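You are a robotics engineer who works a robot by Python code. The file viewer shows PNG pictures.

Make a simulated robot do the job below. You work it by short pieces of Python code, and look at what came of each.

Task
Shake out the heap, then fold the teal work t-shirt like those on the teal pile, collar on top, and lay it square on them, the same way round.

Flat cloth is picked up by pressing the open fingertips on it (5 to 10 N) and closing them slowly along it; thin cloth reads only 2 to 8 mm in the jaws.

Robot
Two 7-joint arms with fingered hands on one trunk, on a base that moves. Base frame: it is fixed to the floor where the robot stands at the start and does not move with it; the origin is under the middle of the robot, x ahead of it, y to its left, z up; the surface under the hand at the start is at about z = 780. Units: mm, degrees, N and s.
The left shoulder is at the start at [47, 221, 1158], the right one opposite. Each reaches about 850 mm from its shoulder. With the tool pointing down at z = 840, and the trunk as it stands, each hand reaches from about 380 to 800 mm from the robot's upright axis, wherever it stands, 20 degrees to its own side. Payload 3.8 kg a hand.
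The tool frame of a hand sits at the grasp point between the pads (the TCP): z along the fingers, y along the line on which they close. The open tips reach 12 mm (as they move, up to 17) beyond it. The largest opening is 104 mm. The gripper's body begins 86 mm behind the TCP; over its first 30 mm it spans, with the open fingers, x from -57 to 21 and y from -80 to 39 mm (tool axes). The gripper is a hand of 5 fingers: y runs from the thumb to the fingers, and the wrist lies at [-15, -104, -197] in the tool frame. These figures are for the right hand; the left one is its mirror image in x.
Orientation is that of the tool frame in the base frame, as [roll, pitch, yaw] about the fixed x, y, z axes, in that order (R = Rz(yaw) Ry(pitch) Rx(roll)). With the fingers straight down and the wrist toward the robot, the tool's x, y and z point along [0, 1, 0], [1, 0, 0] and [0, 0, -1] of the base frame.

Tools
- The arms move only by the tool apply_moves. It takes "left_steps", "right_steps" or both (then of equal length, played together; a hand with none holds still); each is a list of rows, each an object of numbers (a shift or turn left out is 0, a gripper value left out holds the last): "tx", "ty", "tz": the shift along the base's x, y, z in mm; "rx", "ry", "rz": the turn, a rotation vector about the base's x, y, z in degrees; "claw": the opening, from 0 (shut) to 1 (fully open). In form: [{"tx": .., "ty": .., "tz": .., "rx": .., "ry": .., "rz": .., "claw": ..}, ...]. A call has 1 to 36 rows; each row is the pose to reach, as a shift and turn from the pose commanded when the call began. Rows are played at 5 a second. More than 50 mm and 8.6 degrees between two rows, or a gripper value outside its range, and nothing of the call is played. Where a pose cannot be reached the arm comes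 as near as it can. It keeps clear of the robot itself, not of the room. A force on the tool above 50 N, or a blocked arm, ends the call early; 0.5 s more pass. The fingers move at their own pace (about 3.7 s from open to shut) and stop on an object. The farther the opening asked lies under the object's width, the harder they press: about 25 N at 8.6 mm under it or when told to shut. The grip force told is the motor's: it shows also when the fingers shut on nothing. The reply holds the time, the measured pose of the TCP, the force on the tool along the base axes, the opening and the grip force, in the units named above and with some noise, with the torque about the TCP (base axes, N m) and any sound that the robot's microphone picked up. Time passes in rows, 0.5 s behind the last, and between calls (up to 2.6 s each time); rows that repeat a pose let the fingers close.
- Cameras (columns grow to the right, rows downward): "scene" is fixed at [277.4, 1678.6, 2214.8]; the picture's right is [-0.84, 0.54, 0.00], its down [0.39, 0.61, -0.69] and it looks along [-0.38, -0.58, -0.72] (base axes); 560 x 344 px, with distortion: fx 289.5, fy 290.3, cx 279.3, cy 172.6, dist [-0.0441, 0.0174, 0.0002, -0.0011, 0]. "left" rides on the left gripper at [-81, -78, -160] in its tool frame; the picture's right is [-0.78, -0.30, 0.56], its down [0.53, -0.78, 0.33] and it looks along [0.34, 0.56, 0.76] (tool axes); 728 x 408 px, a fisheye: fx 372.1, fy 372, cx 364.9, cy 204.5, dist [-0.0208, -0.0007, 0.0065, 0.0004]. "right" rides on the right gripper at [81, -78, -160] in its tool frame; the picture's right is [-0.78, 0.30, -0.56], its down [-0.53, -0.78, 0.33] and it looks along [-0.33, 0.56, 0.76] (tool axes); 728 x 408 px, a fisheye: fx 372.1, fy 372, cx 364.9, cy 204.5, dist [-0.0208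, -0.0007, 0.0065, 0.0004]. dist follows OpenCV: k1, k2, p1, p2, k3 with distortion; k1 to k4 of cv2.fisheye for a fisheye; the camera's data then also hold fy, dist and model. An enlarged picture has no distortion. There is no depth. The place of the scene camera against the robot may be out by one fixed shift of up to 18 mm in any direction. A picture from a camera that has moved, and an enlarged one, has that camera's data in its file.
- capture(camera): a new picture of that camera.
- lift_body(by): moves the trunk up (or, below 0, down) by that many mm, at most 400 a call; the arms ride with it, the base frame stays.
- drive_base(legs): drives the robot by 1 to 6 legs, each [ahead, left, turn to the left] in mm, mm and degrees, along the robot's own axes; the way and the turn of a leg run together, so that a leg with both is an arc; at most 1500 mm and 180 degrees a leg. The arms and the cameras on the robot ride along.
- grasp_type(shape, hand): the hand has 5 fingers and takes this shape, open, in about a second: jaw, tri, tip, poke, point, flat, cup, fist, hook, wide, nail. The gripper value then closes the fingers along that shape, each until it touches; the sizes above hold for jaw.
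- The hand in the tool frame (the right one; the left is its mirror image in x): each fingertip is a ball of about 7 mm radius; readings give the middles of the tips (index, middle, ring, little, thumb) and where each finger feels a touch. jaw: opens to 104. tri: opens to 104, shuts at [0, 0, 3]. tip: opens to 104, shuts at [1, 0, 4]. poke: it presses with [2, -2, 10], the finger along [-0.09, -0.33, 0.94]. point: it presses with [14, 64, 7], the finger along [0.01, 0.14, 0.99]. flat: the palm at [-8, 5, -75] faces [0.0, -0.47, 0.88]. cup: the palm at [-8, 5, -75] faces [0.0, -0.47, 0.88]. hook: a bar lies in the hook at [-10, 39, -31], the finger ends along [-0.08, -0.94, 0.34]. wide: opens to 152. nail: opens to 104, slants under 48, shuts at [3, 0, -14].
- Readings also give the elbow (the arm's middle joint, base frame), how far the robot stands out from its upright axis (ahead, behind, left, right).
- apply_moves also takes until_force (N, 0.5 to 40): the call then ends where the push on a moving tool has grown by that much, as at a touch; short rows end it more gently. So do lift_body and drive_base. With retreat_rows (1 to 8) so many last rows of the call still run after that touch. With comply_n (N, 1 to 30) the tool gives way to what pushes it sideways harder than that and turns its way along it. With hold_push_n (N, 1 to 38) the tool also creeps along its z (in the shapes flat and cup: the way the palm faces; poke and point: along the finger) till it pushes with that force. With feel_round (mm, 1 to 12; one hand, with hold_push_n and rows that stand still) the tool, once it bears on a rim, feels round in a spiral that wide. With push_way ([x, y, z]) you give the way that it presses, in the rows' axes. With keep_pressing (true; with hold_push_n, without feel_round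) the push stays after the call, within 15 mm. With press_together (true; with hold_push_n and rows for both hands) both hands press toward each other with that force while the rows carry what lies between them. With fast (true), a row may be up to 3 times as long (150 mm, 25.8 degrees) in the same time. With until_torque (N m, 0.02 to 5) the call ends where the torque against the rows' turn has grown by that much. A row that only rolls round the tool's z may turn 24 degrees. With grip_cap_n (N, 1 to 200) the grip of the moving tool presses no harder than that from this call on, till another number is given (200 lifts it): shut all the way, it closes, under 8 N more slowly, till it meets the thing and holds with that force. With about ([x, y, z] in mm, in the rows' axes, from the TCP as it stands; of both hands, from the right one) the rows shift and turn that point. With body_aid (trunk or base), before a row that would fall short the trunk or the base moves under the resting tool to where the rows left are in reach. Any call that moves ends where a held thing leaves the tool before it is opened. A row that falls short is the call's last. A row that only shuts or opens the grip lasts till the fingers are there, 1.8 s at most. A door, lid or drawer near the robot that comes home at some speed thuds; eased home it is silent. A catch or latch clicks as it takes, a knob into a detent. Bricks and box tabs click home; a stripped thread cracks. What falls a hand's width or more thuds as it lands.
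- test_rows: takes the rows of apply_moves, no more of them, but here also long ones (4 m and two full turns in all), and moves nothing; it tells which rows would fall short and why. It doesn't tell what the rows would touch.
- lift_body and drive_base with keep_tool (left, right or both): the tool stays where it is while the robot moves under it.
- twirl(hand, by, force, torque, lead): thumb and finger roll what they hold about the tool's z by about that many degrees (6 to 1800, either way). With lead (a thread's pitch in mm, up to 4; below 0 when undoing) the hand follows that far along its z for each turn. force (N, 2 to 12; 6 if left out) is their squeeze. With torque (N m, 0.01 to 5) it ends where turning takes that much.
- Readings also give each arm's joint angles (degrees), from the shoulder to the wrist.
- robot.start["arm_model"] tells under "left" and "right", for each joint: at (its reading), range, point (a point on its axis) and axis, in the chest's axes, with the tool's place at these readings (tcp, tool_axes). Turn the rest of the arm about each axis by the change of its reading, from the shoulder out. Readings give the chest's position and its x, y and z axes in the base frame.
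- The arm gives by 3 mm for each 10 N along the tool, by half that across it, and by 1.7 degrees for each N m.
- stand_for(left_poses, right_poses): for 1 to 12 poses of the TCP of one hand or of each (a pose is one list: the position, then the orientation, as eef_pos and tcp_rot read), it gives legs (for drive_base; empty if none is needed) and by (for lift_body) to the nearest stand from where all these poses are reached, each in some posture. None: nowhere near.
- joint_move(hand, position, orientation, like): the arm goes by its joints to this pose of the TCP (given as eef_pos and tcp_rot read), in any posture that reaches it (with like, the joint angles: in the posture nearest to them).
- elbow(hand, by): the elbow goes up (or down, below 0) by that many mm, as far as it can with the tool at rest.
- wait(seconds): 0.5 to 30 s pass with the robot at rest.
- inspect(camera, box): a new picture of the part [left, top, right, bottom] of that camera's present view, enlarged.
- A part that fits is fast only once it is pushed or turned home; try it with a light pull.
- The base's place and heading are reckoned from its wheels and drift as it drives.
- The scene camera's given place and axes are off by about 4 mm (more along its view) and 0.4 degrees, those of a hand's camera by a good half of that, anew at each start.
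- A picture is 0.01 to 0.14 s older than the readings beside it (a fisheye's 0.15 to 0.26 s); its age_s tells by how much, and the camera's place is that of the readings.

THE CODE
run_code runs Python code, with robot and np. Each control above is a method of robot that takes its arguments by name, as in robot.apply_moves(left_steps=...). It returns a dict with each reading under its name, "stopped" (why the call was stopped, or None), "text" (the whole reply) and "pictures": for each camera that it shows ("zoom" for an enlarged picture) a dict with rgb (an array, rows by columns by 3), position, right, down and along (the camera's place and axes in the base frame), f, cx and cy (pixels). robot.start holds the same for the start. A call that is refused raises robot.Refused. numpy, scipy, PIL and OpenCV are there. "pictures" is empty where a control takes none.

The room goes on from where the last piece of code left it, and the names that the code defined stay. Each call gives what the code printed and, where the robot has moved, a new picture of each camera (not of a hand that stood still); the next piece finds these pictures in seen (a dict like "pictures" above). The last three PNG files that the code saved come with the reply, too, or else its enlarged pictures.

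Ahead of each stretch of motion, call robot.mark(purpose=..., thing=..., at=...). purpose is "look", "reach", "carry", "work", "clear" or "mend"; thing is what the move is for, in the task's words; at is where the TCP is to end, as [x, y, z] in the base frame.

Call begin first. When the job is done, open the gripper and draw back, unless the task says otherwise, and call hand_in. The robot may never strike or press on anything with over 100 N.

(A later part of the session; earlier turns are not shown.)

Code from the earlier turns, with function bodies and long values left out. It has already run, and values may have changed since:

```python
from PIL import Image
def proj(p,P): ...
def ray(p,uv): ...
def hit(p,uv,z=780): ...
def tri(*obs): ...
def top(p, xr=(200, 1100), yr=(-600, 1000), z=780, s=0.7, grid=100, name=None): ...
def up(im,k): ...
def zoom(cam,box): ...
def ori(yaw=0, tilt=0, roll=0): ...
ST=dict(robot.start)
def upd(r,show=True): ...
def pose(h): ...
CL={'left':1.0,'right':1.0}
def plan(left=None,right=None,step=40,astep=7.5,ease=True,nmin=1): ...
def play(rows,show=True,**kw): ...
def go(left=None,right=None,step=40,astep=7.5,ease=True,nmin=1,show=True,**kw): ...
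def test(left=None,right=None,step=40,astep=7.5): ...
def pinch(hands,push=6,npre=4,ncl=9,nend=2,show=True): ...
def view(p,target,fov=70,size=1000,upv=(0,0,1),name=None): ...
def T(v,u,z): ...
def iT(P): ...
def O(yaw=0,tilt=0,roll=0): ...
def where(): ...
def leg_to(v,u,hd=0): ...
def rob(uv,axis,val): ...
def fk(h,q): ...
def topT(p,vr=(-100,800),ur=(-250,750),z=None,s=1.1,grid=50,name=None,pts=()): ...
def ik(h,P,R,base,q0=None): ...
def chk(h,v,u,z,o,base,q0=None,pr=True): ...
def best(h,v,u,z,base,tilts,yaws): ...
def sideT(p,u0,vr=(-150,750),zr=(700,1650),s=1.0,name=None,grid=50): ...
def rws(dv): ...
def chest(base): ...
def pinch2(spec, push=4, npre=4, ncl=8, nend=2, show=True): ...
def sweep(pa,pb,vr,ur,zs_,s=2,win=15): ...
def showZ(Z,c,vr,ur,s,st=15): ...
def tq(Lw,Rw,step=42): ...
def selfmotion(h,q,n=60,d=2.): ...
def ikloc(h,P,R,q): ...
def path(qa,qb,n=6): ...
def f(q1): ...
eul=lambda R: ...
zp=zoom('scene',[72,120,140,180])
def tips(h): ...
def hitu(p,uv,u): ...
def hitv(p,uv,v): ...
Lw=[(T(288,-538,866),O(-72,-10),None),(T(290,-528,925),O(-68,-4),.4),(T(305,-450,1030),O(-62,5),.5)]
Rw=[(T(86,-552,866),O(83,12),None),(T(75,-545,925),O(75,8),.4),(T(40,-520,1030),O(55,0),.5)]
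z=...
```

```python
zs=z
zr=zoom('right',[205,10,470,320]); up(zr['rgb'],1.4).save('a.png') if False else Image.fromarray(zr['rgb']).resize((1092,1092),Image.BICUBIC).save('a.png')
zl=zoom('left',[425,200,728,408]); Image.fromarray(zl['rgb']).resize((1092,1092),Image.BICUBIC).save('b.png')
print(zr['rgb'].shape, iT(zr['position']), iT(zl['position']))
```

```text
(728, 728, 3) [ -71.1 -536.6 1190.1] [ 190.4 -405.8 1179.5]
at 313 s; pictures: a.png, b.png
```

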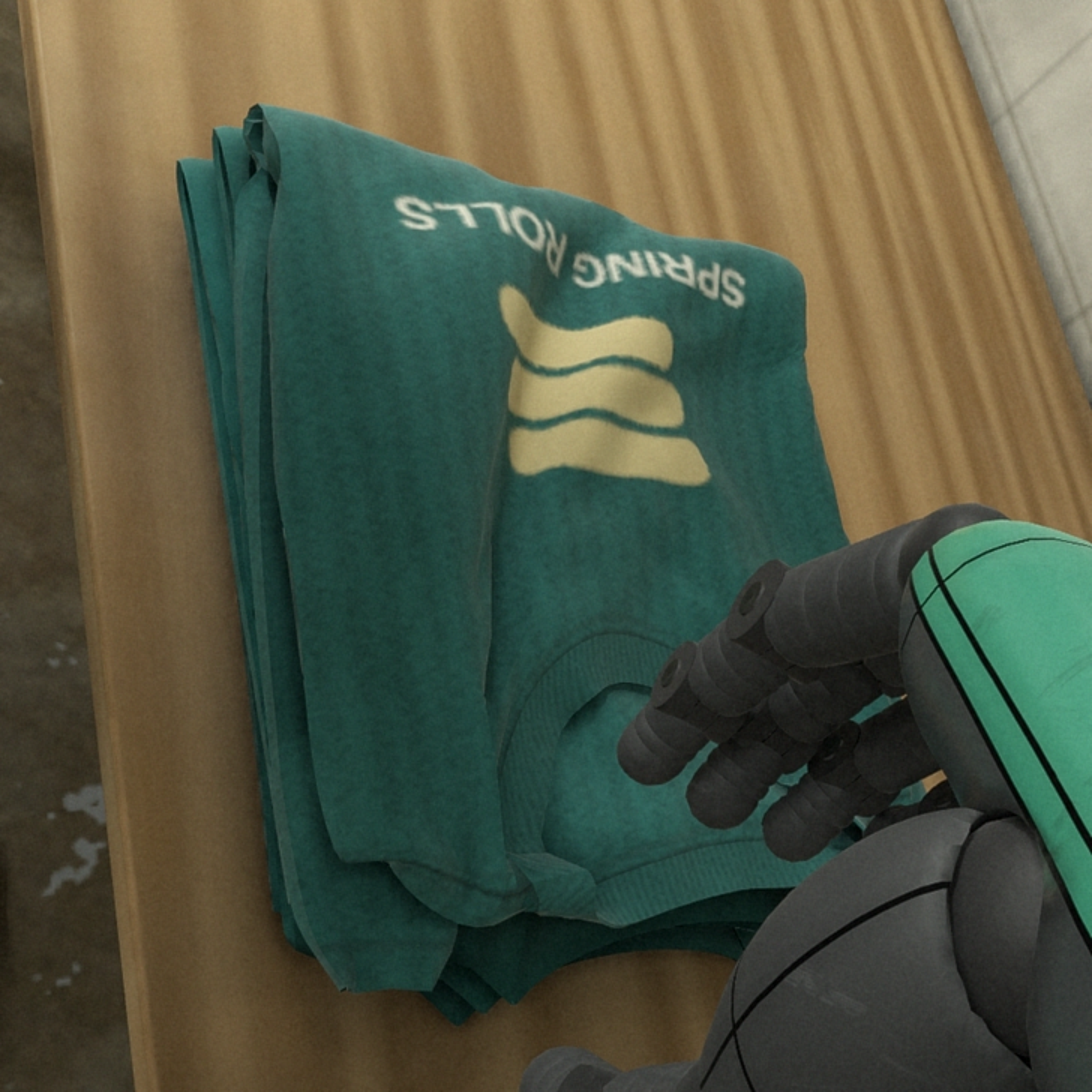

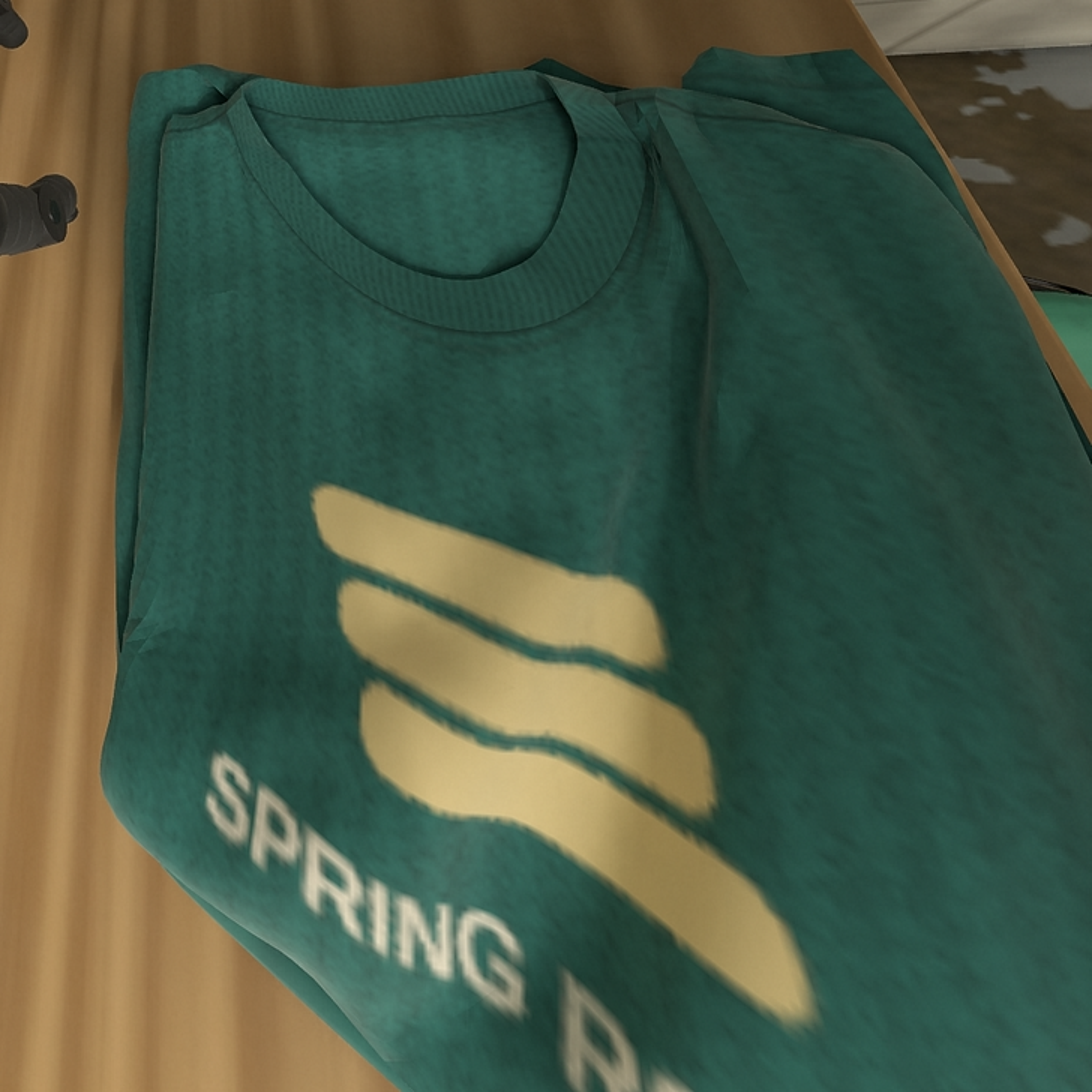

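```python
k=1/1.5
for n,a,b in [('S first',(733,290),(228,795)),('G',(590,270),(490,960)),('bar1 far',(707,478),(318,495)),('bar1 near',(515,462),(658,645)),('bar3 far',(668,340),(366,720)),('bar3 near',(505,292),(808,1015)),('collar low',(615,632),(480,330)),('near hem tip',(340,988),(852,50)),('near hem tip2',(432,990),(712,48))]:
    X,e=tri((zr,(a[0]*k,a[1]*k)),(zl,(b[0]*k,b[1]*k))); print(n,iT(X),np.round(e,1))
for n,a,b in [('S last',(415,213),(660,353)),('S first',(733,290),(403,456)),('near fold corner',(262,106),(776,378))]:
    X,e=tri((zr,(a[0]*k,a[1]*k)),(zs,(b[0]/2,b[1]/2))); print('scene',n,iT(X),np.round(e,1))
vr=(30,360);ur=(-540,-150)
Z,cc=sweep(zr,zl,vr,ur,np.arange(815,905,1.5),s=2,win=22)
showZ(Z,cc,vr,ur,2,st=20)
```

```text
S first [ 276.8 -221.1  869.9] [1.4 1.4]
G [ 201.5 -222.2  860.3] [1.4 1.4]
bar1 far [ 239.8 -321.5  861.1] [0.7 0.7]
bar1 near [ 146.6 -318.2  854.8] [4.5 4.5]
bar3 far [ 227.3 -262.6  871.1] [1. 1.]
bar3 near [ 139.7 -263.8  882.3] [1.7 1.7]
collar low [ 174.7 -396.5  860. ] [0.3 0.3]
near hem tip [  51.5 -512.9  854.9] [1.1 1.1]
near hem tip2 [  82.  -517.8  851.3] [0.9 0.9]
scene S last [ 112.2 -227.1  869.7] [1.9 1.9]
scene S first [ 270.  -227.3  874.2] [1.6 1.6]
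scene near fold corner [  62.8 -177.6  851.9] [3.6 3.6]
     -160 -180 -200 -220 -240 -260 -280 -300 -320 -340 -360 -380 -400 -420 -440 -460 -480 -500 -520
 350   88   87    .    .    .   79   61   61   51    .    .  100    .    .  109    .    .  114  120
 330  117  117   87   87   72    .    .    .    .    .    .    .  108    .    .    .    .    .    .
 310    .   78    .    .    .    .    .    .    .    .    .   93    .    .    .    .    .    .    .
 290    .    .   87   87    .   72   69   70    .    .    .    .    .    .    .    .    .    .   97
 270    .    .   69    .   84    .   69   69    .    .    .    .    .    .    .    .    .    .    .
 250    .    .   76    .   87    .    .   78   78    .    .    .    .    .    .    .    .    .    .
 230    .    .   76    .   90   88   81   79   78   76    .    .    .    .    .    .    .    .    .
 210    .    .    .   43   54   85   87   78   78   78    .   69    .    .    .    .    .   84    .
 190    .    .    .    .   67   60   82   84   79   78    .    .    .   70    .    .    .    .    .
 170    .    .    .    .    .    .   72   70   81   81   79   78    .   55    .    .    .   85    .
 150    .    .    .    .    .    .    .   73   75   75    .   81    .   64   67    .    .    .    .
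 130    .    .    .    .    .    .   97    .   76    .   78   79    .    .    .    .    .    .    .
 110    .    .    .    .    .    .    .    .    .    .    .    .    .   84    .    .    .    .    .
  90    .    .    .    .    .    .    .    .    .    .    .    .    .    .    .    .    .   75    .
  70    .    .    .    .    .    .    .    .   43    .    .    .    .    .    .    .    .    .    .
  50    .    .    .    .    .    .    .    .    .    .    .    .    .    .   82    .    .    .  109
at 313 s; pictures: none, as the robot has not moved
```

```python
robot.mark(purpose='work',thing='folded t-shirt: pat the ridge near the fold flat',at=list(T(160,-245,785)))
Lw=[(T(230,-320,940),O(-35,20),None),(T(160,-245,835),O(-10,28),None)]
ok=tq(Lw+[(T(160,-245,770),None,None)],None,36)
if ok:
    upd(robot.grasp_type(shape='flat',hand='left')); CL['left']=1.0
    print(ST['left_fingertips'])
    ok=tq(Lw+[(T(160,-245,770),None,None)],None,36)
```

```text
13 ['every row is in reach']
t 314.1 stopped: None
  left [646.9, -406.5, 1029.8] [174.7, -0.2, 35.5] F [0.3, -0.3, -0.8] w 95.9 g 0.0
  right [393.5, -510.7, 1030.4] [-179.8, 0.1, 152.3] F [0.0, 0.3, 0.0] w 51.1 g 0.0
[[-11.7, 93.8, -21.4], [9.9, 99.2, -13.7], [32.0, 90.7, -18.1], [54.0, 71.7, -31.9], [-44.7, 53.7, -45.4]]
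13 ['every row is in reach']
at 314 s; pictures: scene, left
```

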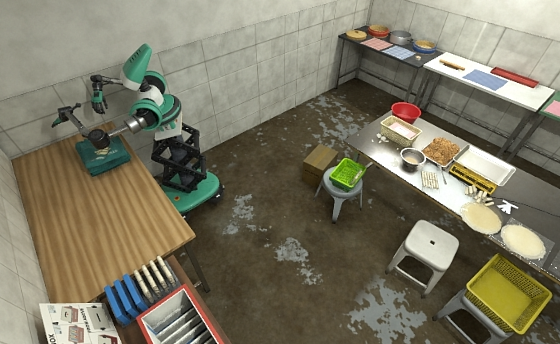

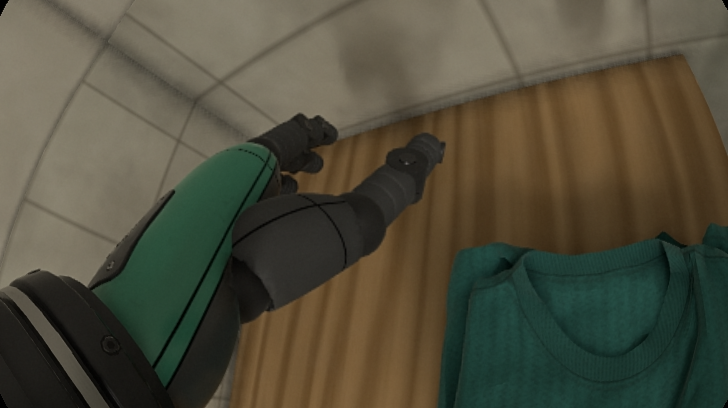

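```python
Lw=[(T(235,-325,935),O(-35,22),None),(T(175,-250,832),O(-10,33),None)]
if tq(Lw+[(T(175,-250,765),None,None)],None,36):
    go(Lw,None,step=36)
    go([(T(175,-250,762),None,None)],None,step=5,ease=False,until_force=8); where()
    z=zoom('scene',[72,118,142,182]); up(z['rgb'],2).save('a.png')
    Image.fromarray(zoom('right',[205,10,470,320])['rgb']).save('b.png')
```

```text
13 ['every row is in reach']
t 316.8 stopped: None
  left [492.0, -224.8, 832.0] [147.0, 0.2, 87.4] F [0.3, -0.4, -0.8] w 95.9 g 0.0
  right [393.5, -510.7, 1030.6] [-179.8, 0.2, 152.3] F [0.2, 0.4, -0.1] w 51.1 g 0.0
  | left joints allow a turn about the tool's z of: [320.0, -90.0]
t 319.3 stopped: stopped in row 10 (left hand): the force on the tool changed by as much as was asked; the commanded pose now lies on the row's line, as far along as the tool got
  left [491.5, -226.0, 795.3] [147.4, 0.3, 87.2] F [0.0, 0.5, 2.9] w 95.9 g 0.0
  right [393.2, -510.6, 1030.4] [-179.8, 0.1, 152.3] F [0.3, 0.4, 0.1] w 51.1 g 0.1
  | left joints allow a turn about the tool's z of: [320.0, -100.0] | stopped in row 10 (left hand): the force on the tool changed by as much as was asked; the commanded pose now lies on the row's line, as far along as the tool got
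base v,u,hd [-264.1 -205.3] -27.0 chest z 1162.0 | L [ 174.2 -250.9  795.3] R [  39.6 -520.2 1030.4]
at 320 s; pictures: scene, left, a.png, b.png
```

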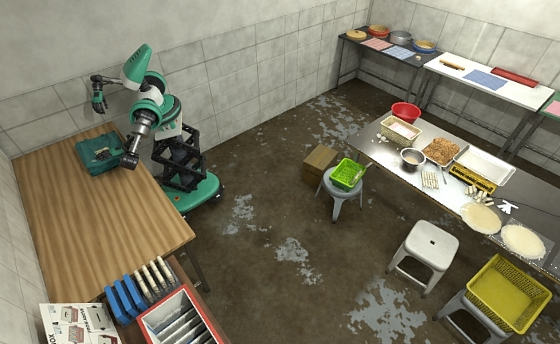

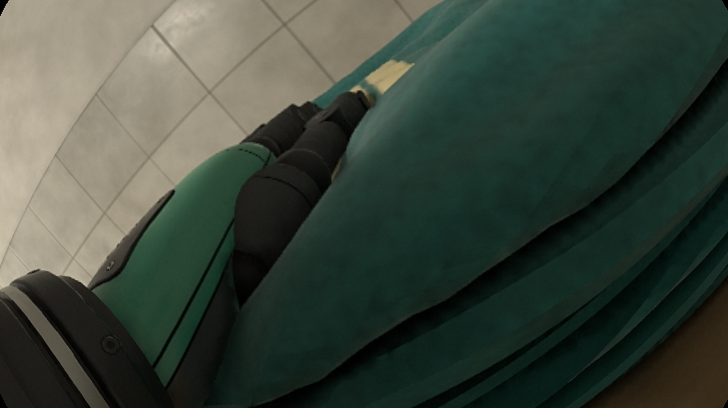

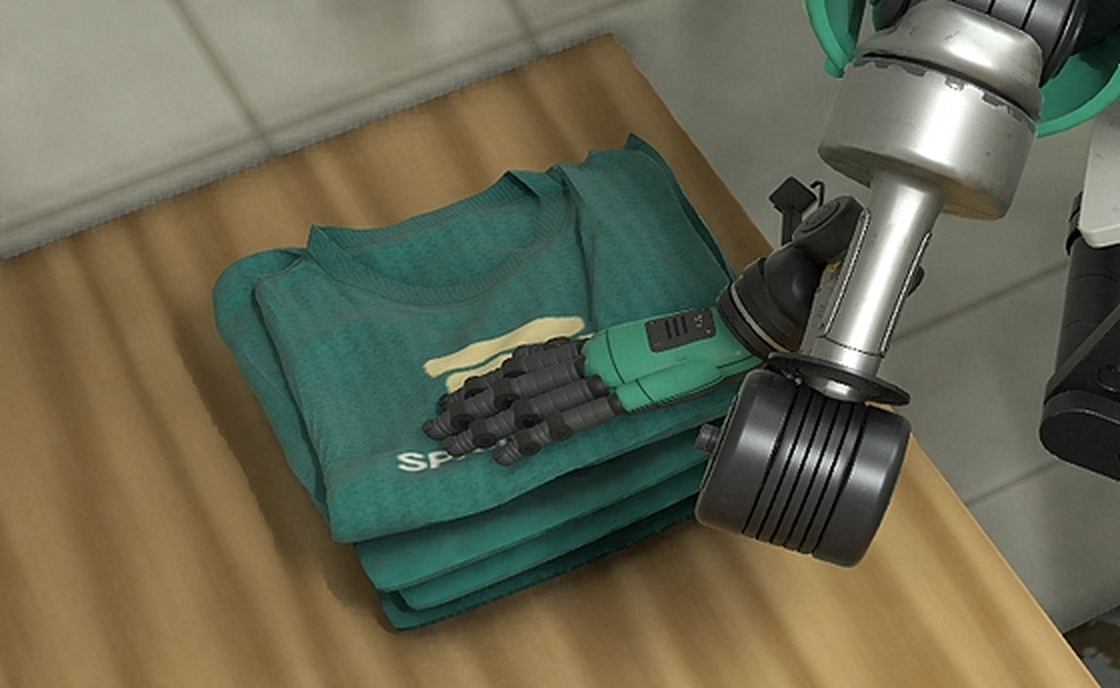

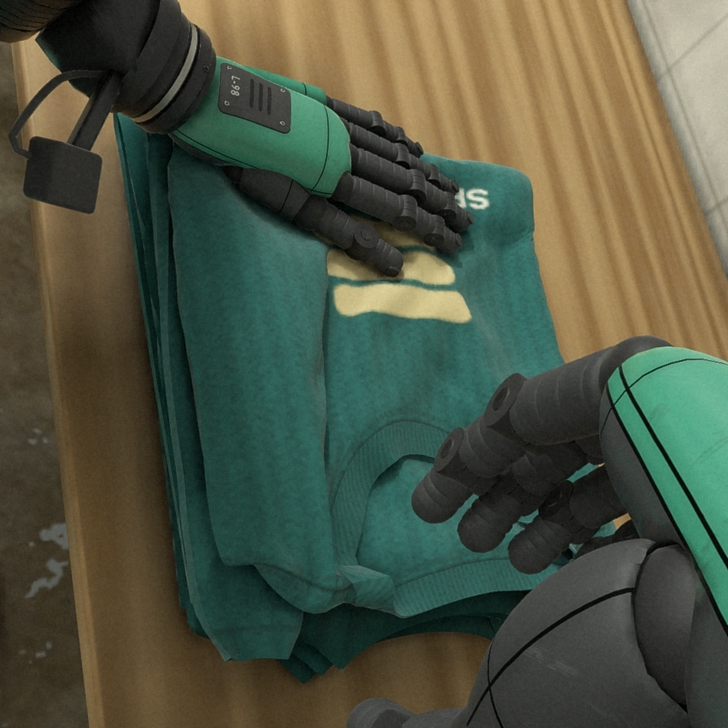

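```python
robot.mark(purpose='clear',thing='folded t-shirt on the teal pile',at=list(T(215,-60,990)))
Lw=[(T(175,-250,850),O(-10,31),None),(T(195,-170,945),O(-14,18),None),(T(215,-60,990),O(-20,5),None)]
Rw=[(T(38,-520,1032),O(52,0),None),(T(10,-530,1040),O(35,0),None),(T(-20,-540,1045),O(20,0),None)]
if tq(Lw,Rw,32):
    go(Lw,Rw,step=32); where()
    z=zoom('scene',[72,118,142,182]); up(z['rgb'],2).save('a.png')
    topT(z,(-25,400),(-650,-100),z=850,s=1.8,grid=25,name='b.png')
    pr=robot.capture(camera='right')['pictures']['right']
    Image.fromarray(zoom('right',[60,0,460,360])['rgb']).save('c.png')
```

```text
11 ['left hand would fall short: row 4, 5, 6, 7, 8, 9, 10, 11 (row 4: joint 4 at its end (1 is at the shoulder); short by 12.0 mm and 1.0 degrees; the last pose is in reach with the trunk moved by 100.0 mm; with body_aid the robot looks for a place from which the rows are in reach)']
at 321 s; pictures: scene
```

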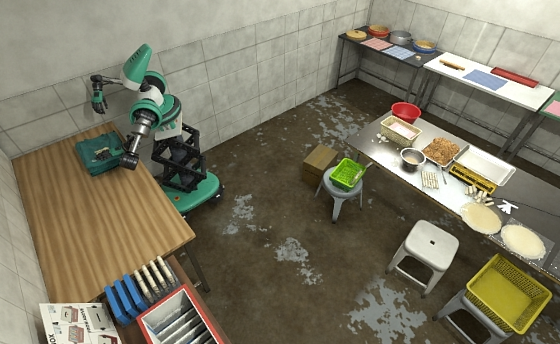

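```python
Lw=[(T(176,-250,840),O(-10,31),None),(T(235,-195,935),O(-14,16),None),(T(300,-60,975),O(-20,2),None)]
Rw=[(T(38,-520,1032),O(52,0),None),(T(15,-535,1036),O(38,0),None),(T(-10,-550,1040),O(25,0),None)]
robot.mark(purpose='clear',thing='folded t-shirt on the teal pile',at=list(T(300,-60,975)))
if tq(Lw,Rw,32):
    go(Lw,Rw,step=32); where()
    z=zoom('scene',[72,118,142,182]); up(z['rgb'],2).save('a.png')
    topT(z,(-25,400),(-650,-100),z=850,s=1.8,grid=25,name='b.png')
    pr=robot.capture(camera='right')['pictures']['right']
    Image.fromarray(zoom('right',[60,0,460,360])['rgb']).save('c.png')
```

```text
12 ['left hand would fall short: row 5, 6, 7, 8, 9, 10, 11, 12 (row 5: joint 4 at its end (1 is at the shoulder); short by 31.0 mm and 3.0 degrees; another posture of the arm reaches the last pose; with body_aid the robot looks for a place from which the rows are in reach)']
at 321 s; pictures: scene
```

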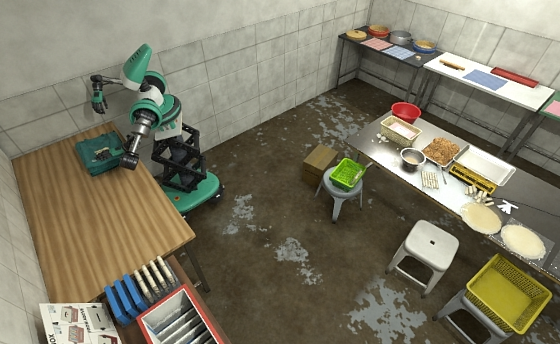

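```python
robot.mark(purpose='clear',thing='folded t-shirt on the teal pile',at=list(T(175,-250,905)))
upd(robot.lift_body(by=110)); where()
z=zoom('scene',[72,118,142,182]); up(z['rgb'],2).save('a.png')
Image.fromarray(zoom('right',[205,30,470,340])['rgb']).save('b.png')
Image.fromarray(zoom('left',[300,0,728,408])['rgb']).save('c.png')
```

```text
t 323.0 stopped: None
  left [492.0, -225.3, 903.1] [147.1, 0.1, 87.1] F [0.2, 0.4, -0.4] w 95.9 g 0.1
  right [393.5, -510.7, 1138.8] [-179.8, 0.0, 152.3] F [0.2, 0.2, -0.2] w 51.1 g 0.1
base v,u,hd [-264.1 -205.3] -27.0 chest z 1273.5 | L [ 174.8 -250.3  903.1] R [  39.9 -520.4 1138.8]
at 323 s; pictures: scene, right, left, a.png, b.png, c.png
```

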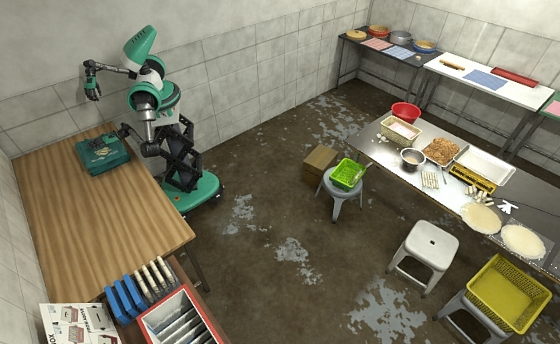

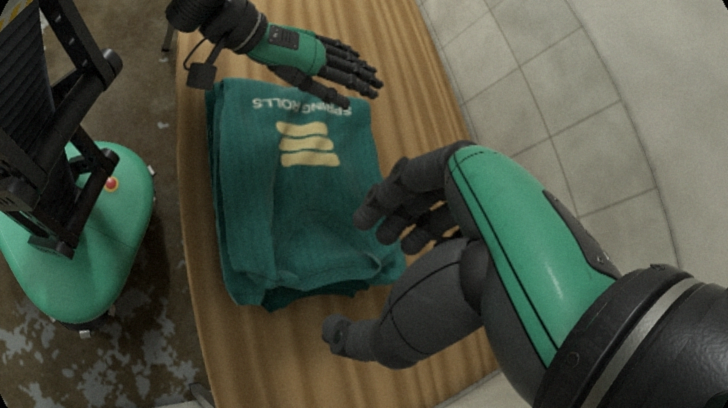

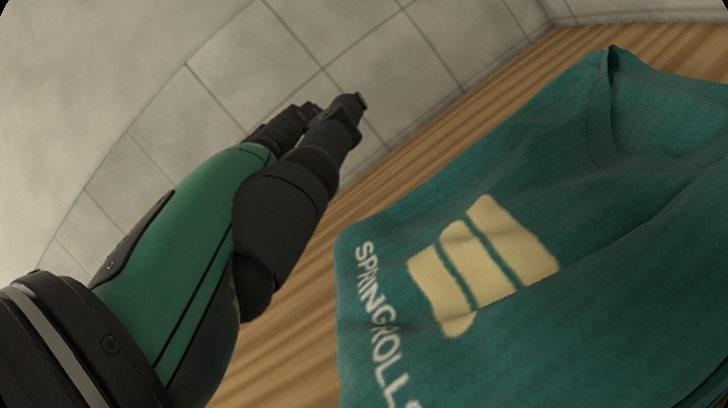

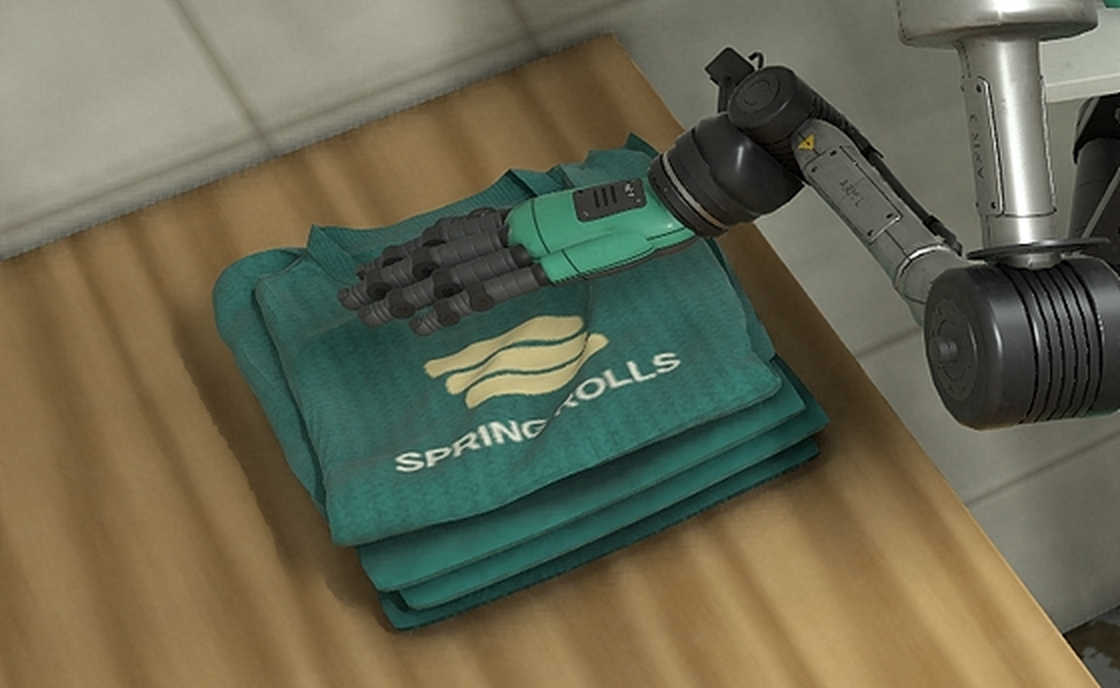

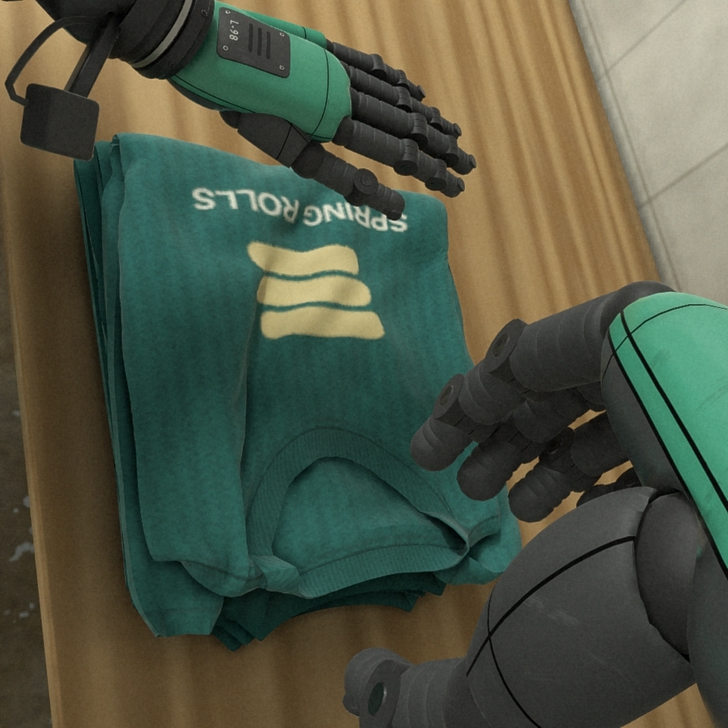

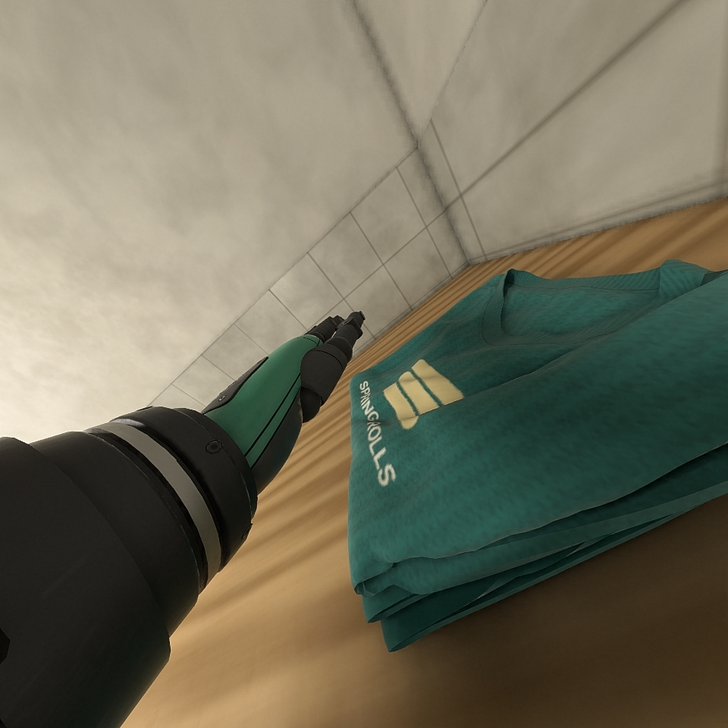

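```python
robot.mark(purpose='clear',thing='folded t-shirt on the teal pile',at=list(T(-90,-115,903)))
upd(robot.drive_base(legs=[[-300,0,0]])); where()
z=zoom('scene',[72,120,140,180]); up(z['rgb'],2).save('a.png')
a=topT(z,(0,400),(-600,-100),z=850,s=1.4,grid=25); b=topT(zp,(0,400),(-600,-100),z=820,s=1.4,grid=25)
Image.fromarray(np.hstack([a,b])).save('b.png')
a=topT(z,(0,400),(-600,-100),z=790,s=1.4,grid=25); b=topT(zp,(0,400),(-600,-100),z=790,s=1.4,grid=25)
Image.fromarray(np.hstack([a,b])).save('c.png')
```

```text
t 325.6 stopped: None
  left [222.3, -126.5, 904.0] [147.0, 0.1, 87.5] F [0.3, 0.0, -0.6] w 95.9 g 0.1
  right [125.4, -412.2, 1140.5] [-179.8, 0.1, 152.6] F [0.1, 0.3, -0.1] w 51.1 g 0.1
base v,u,hd [-520.1  -75.7] -26.5 chest z 1273.2 | L [ -79.7 -117.1  904. ] R [-213.  -387.7 1140.5]
at 326 s; pictures: scene, right, left, a.png, b.png, c.png
```

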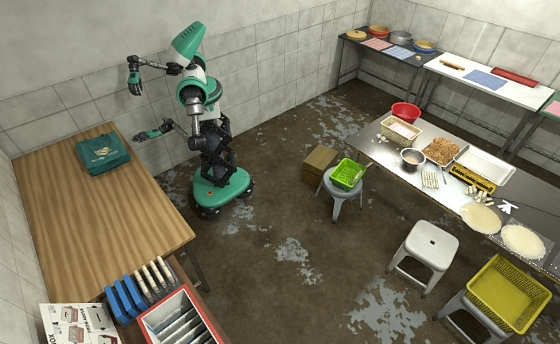

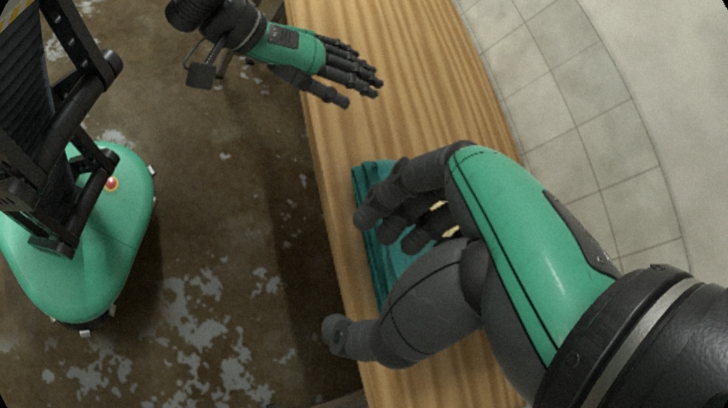

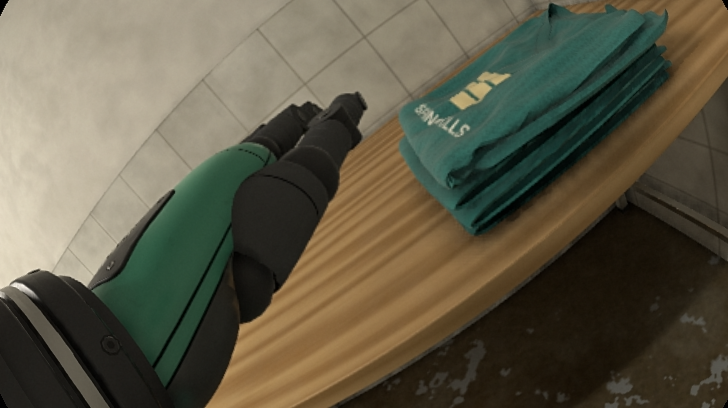

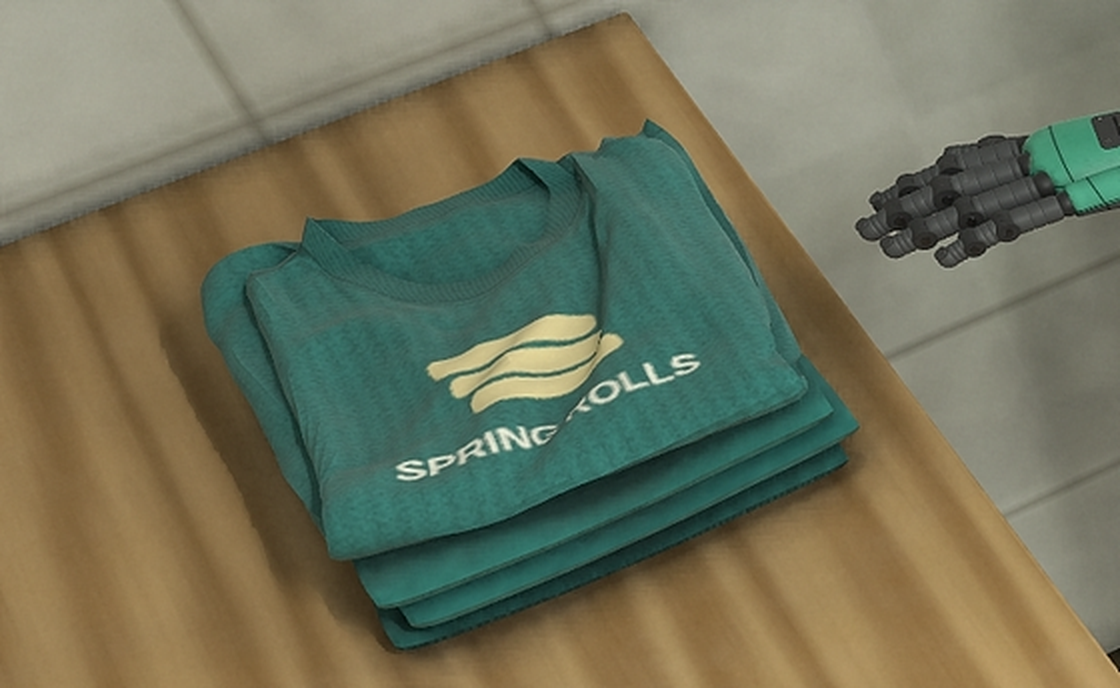

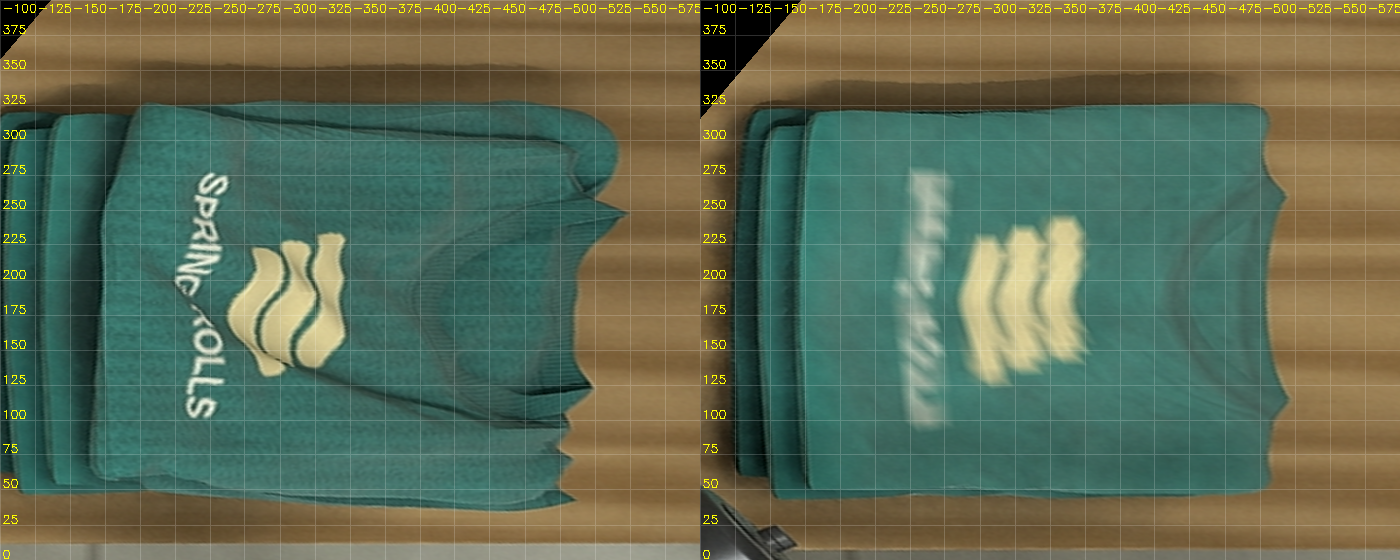

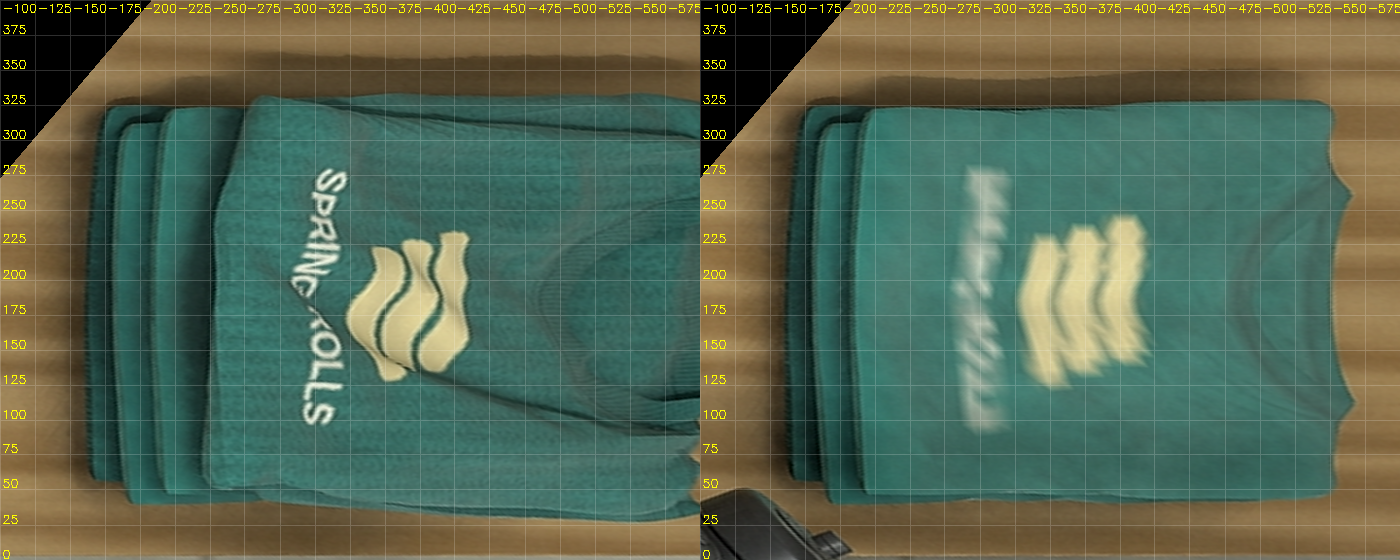

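Request:
hand_in()

```text
Handed in.
```

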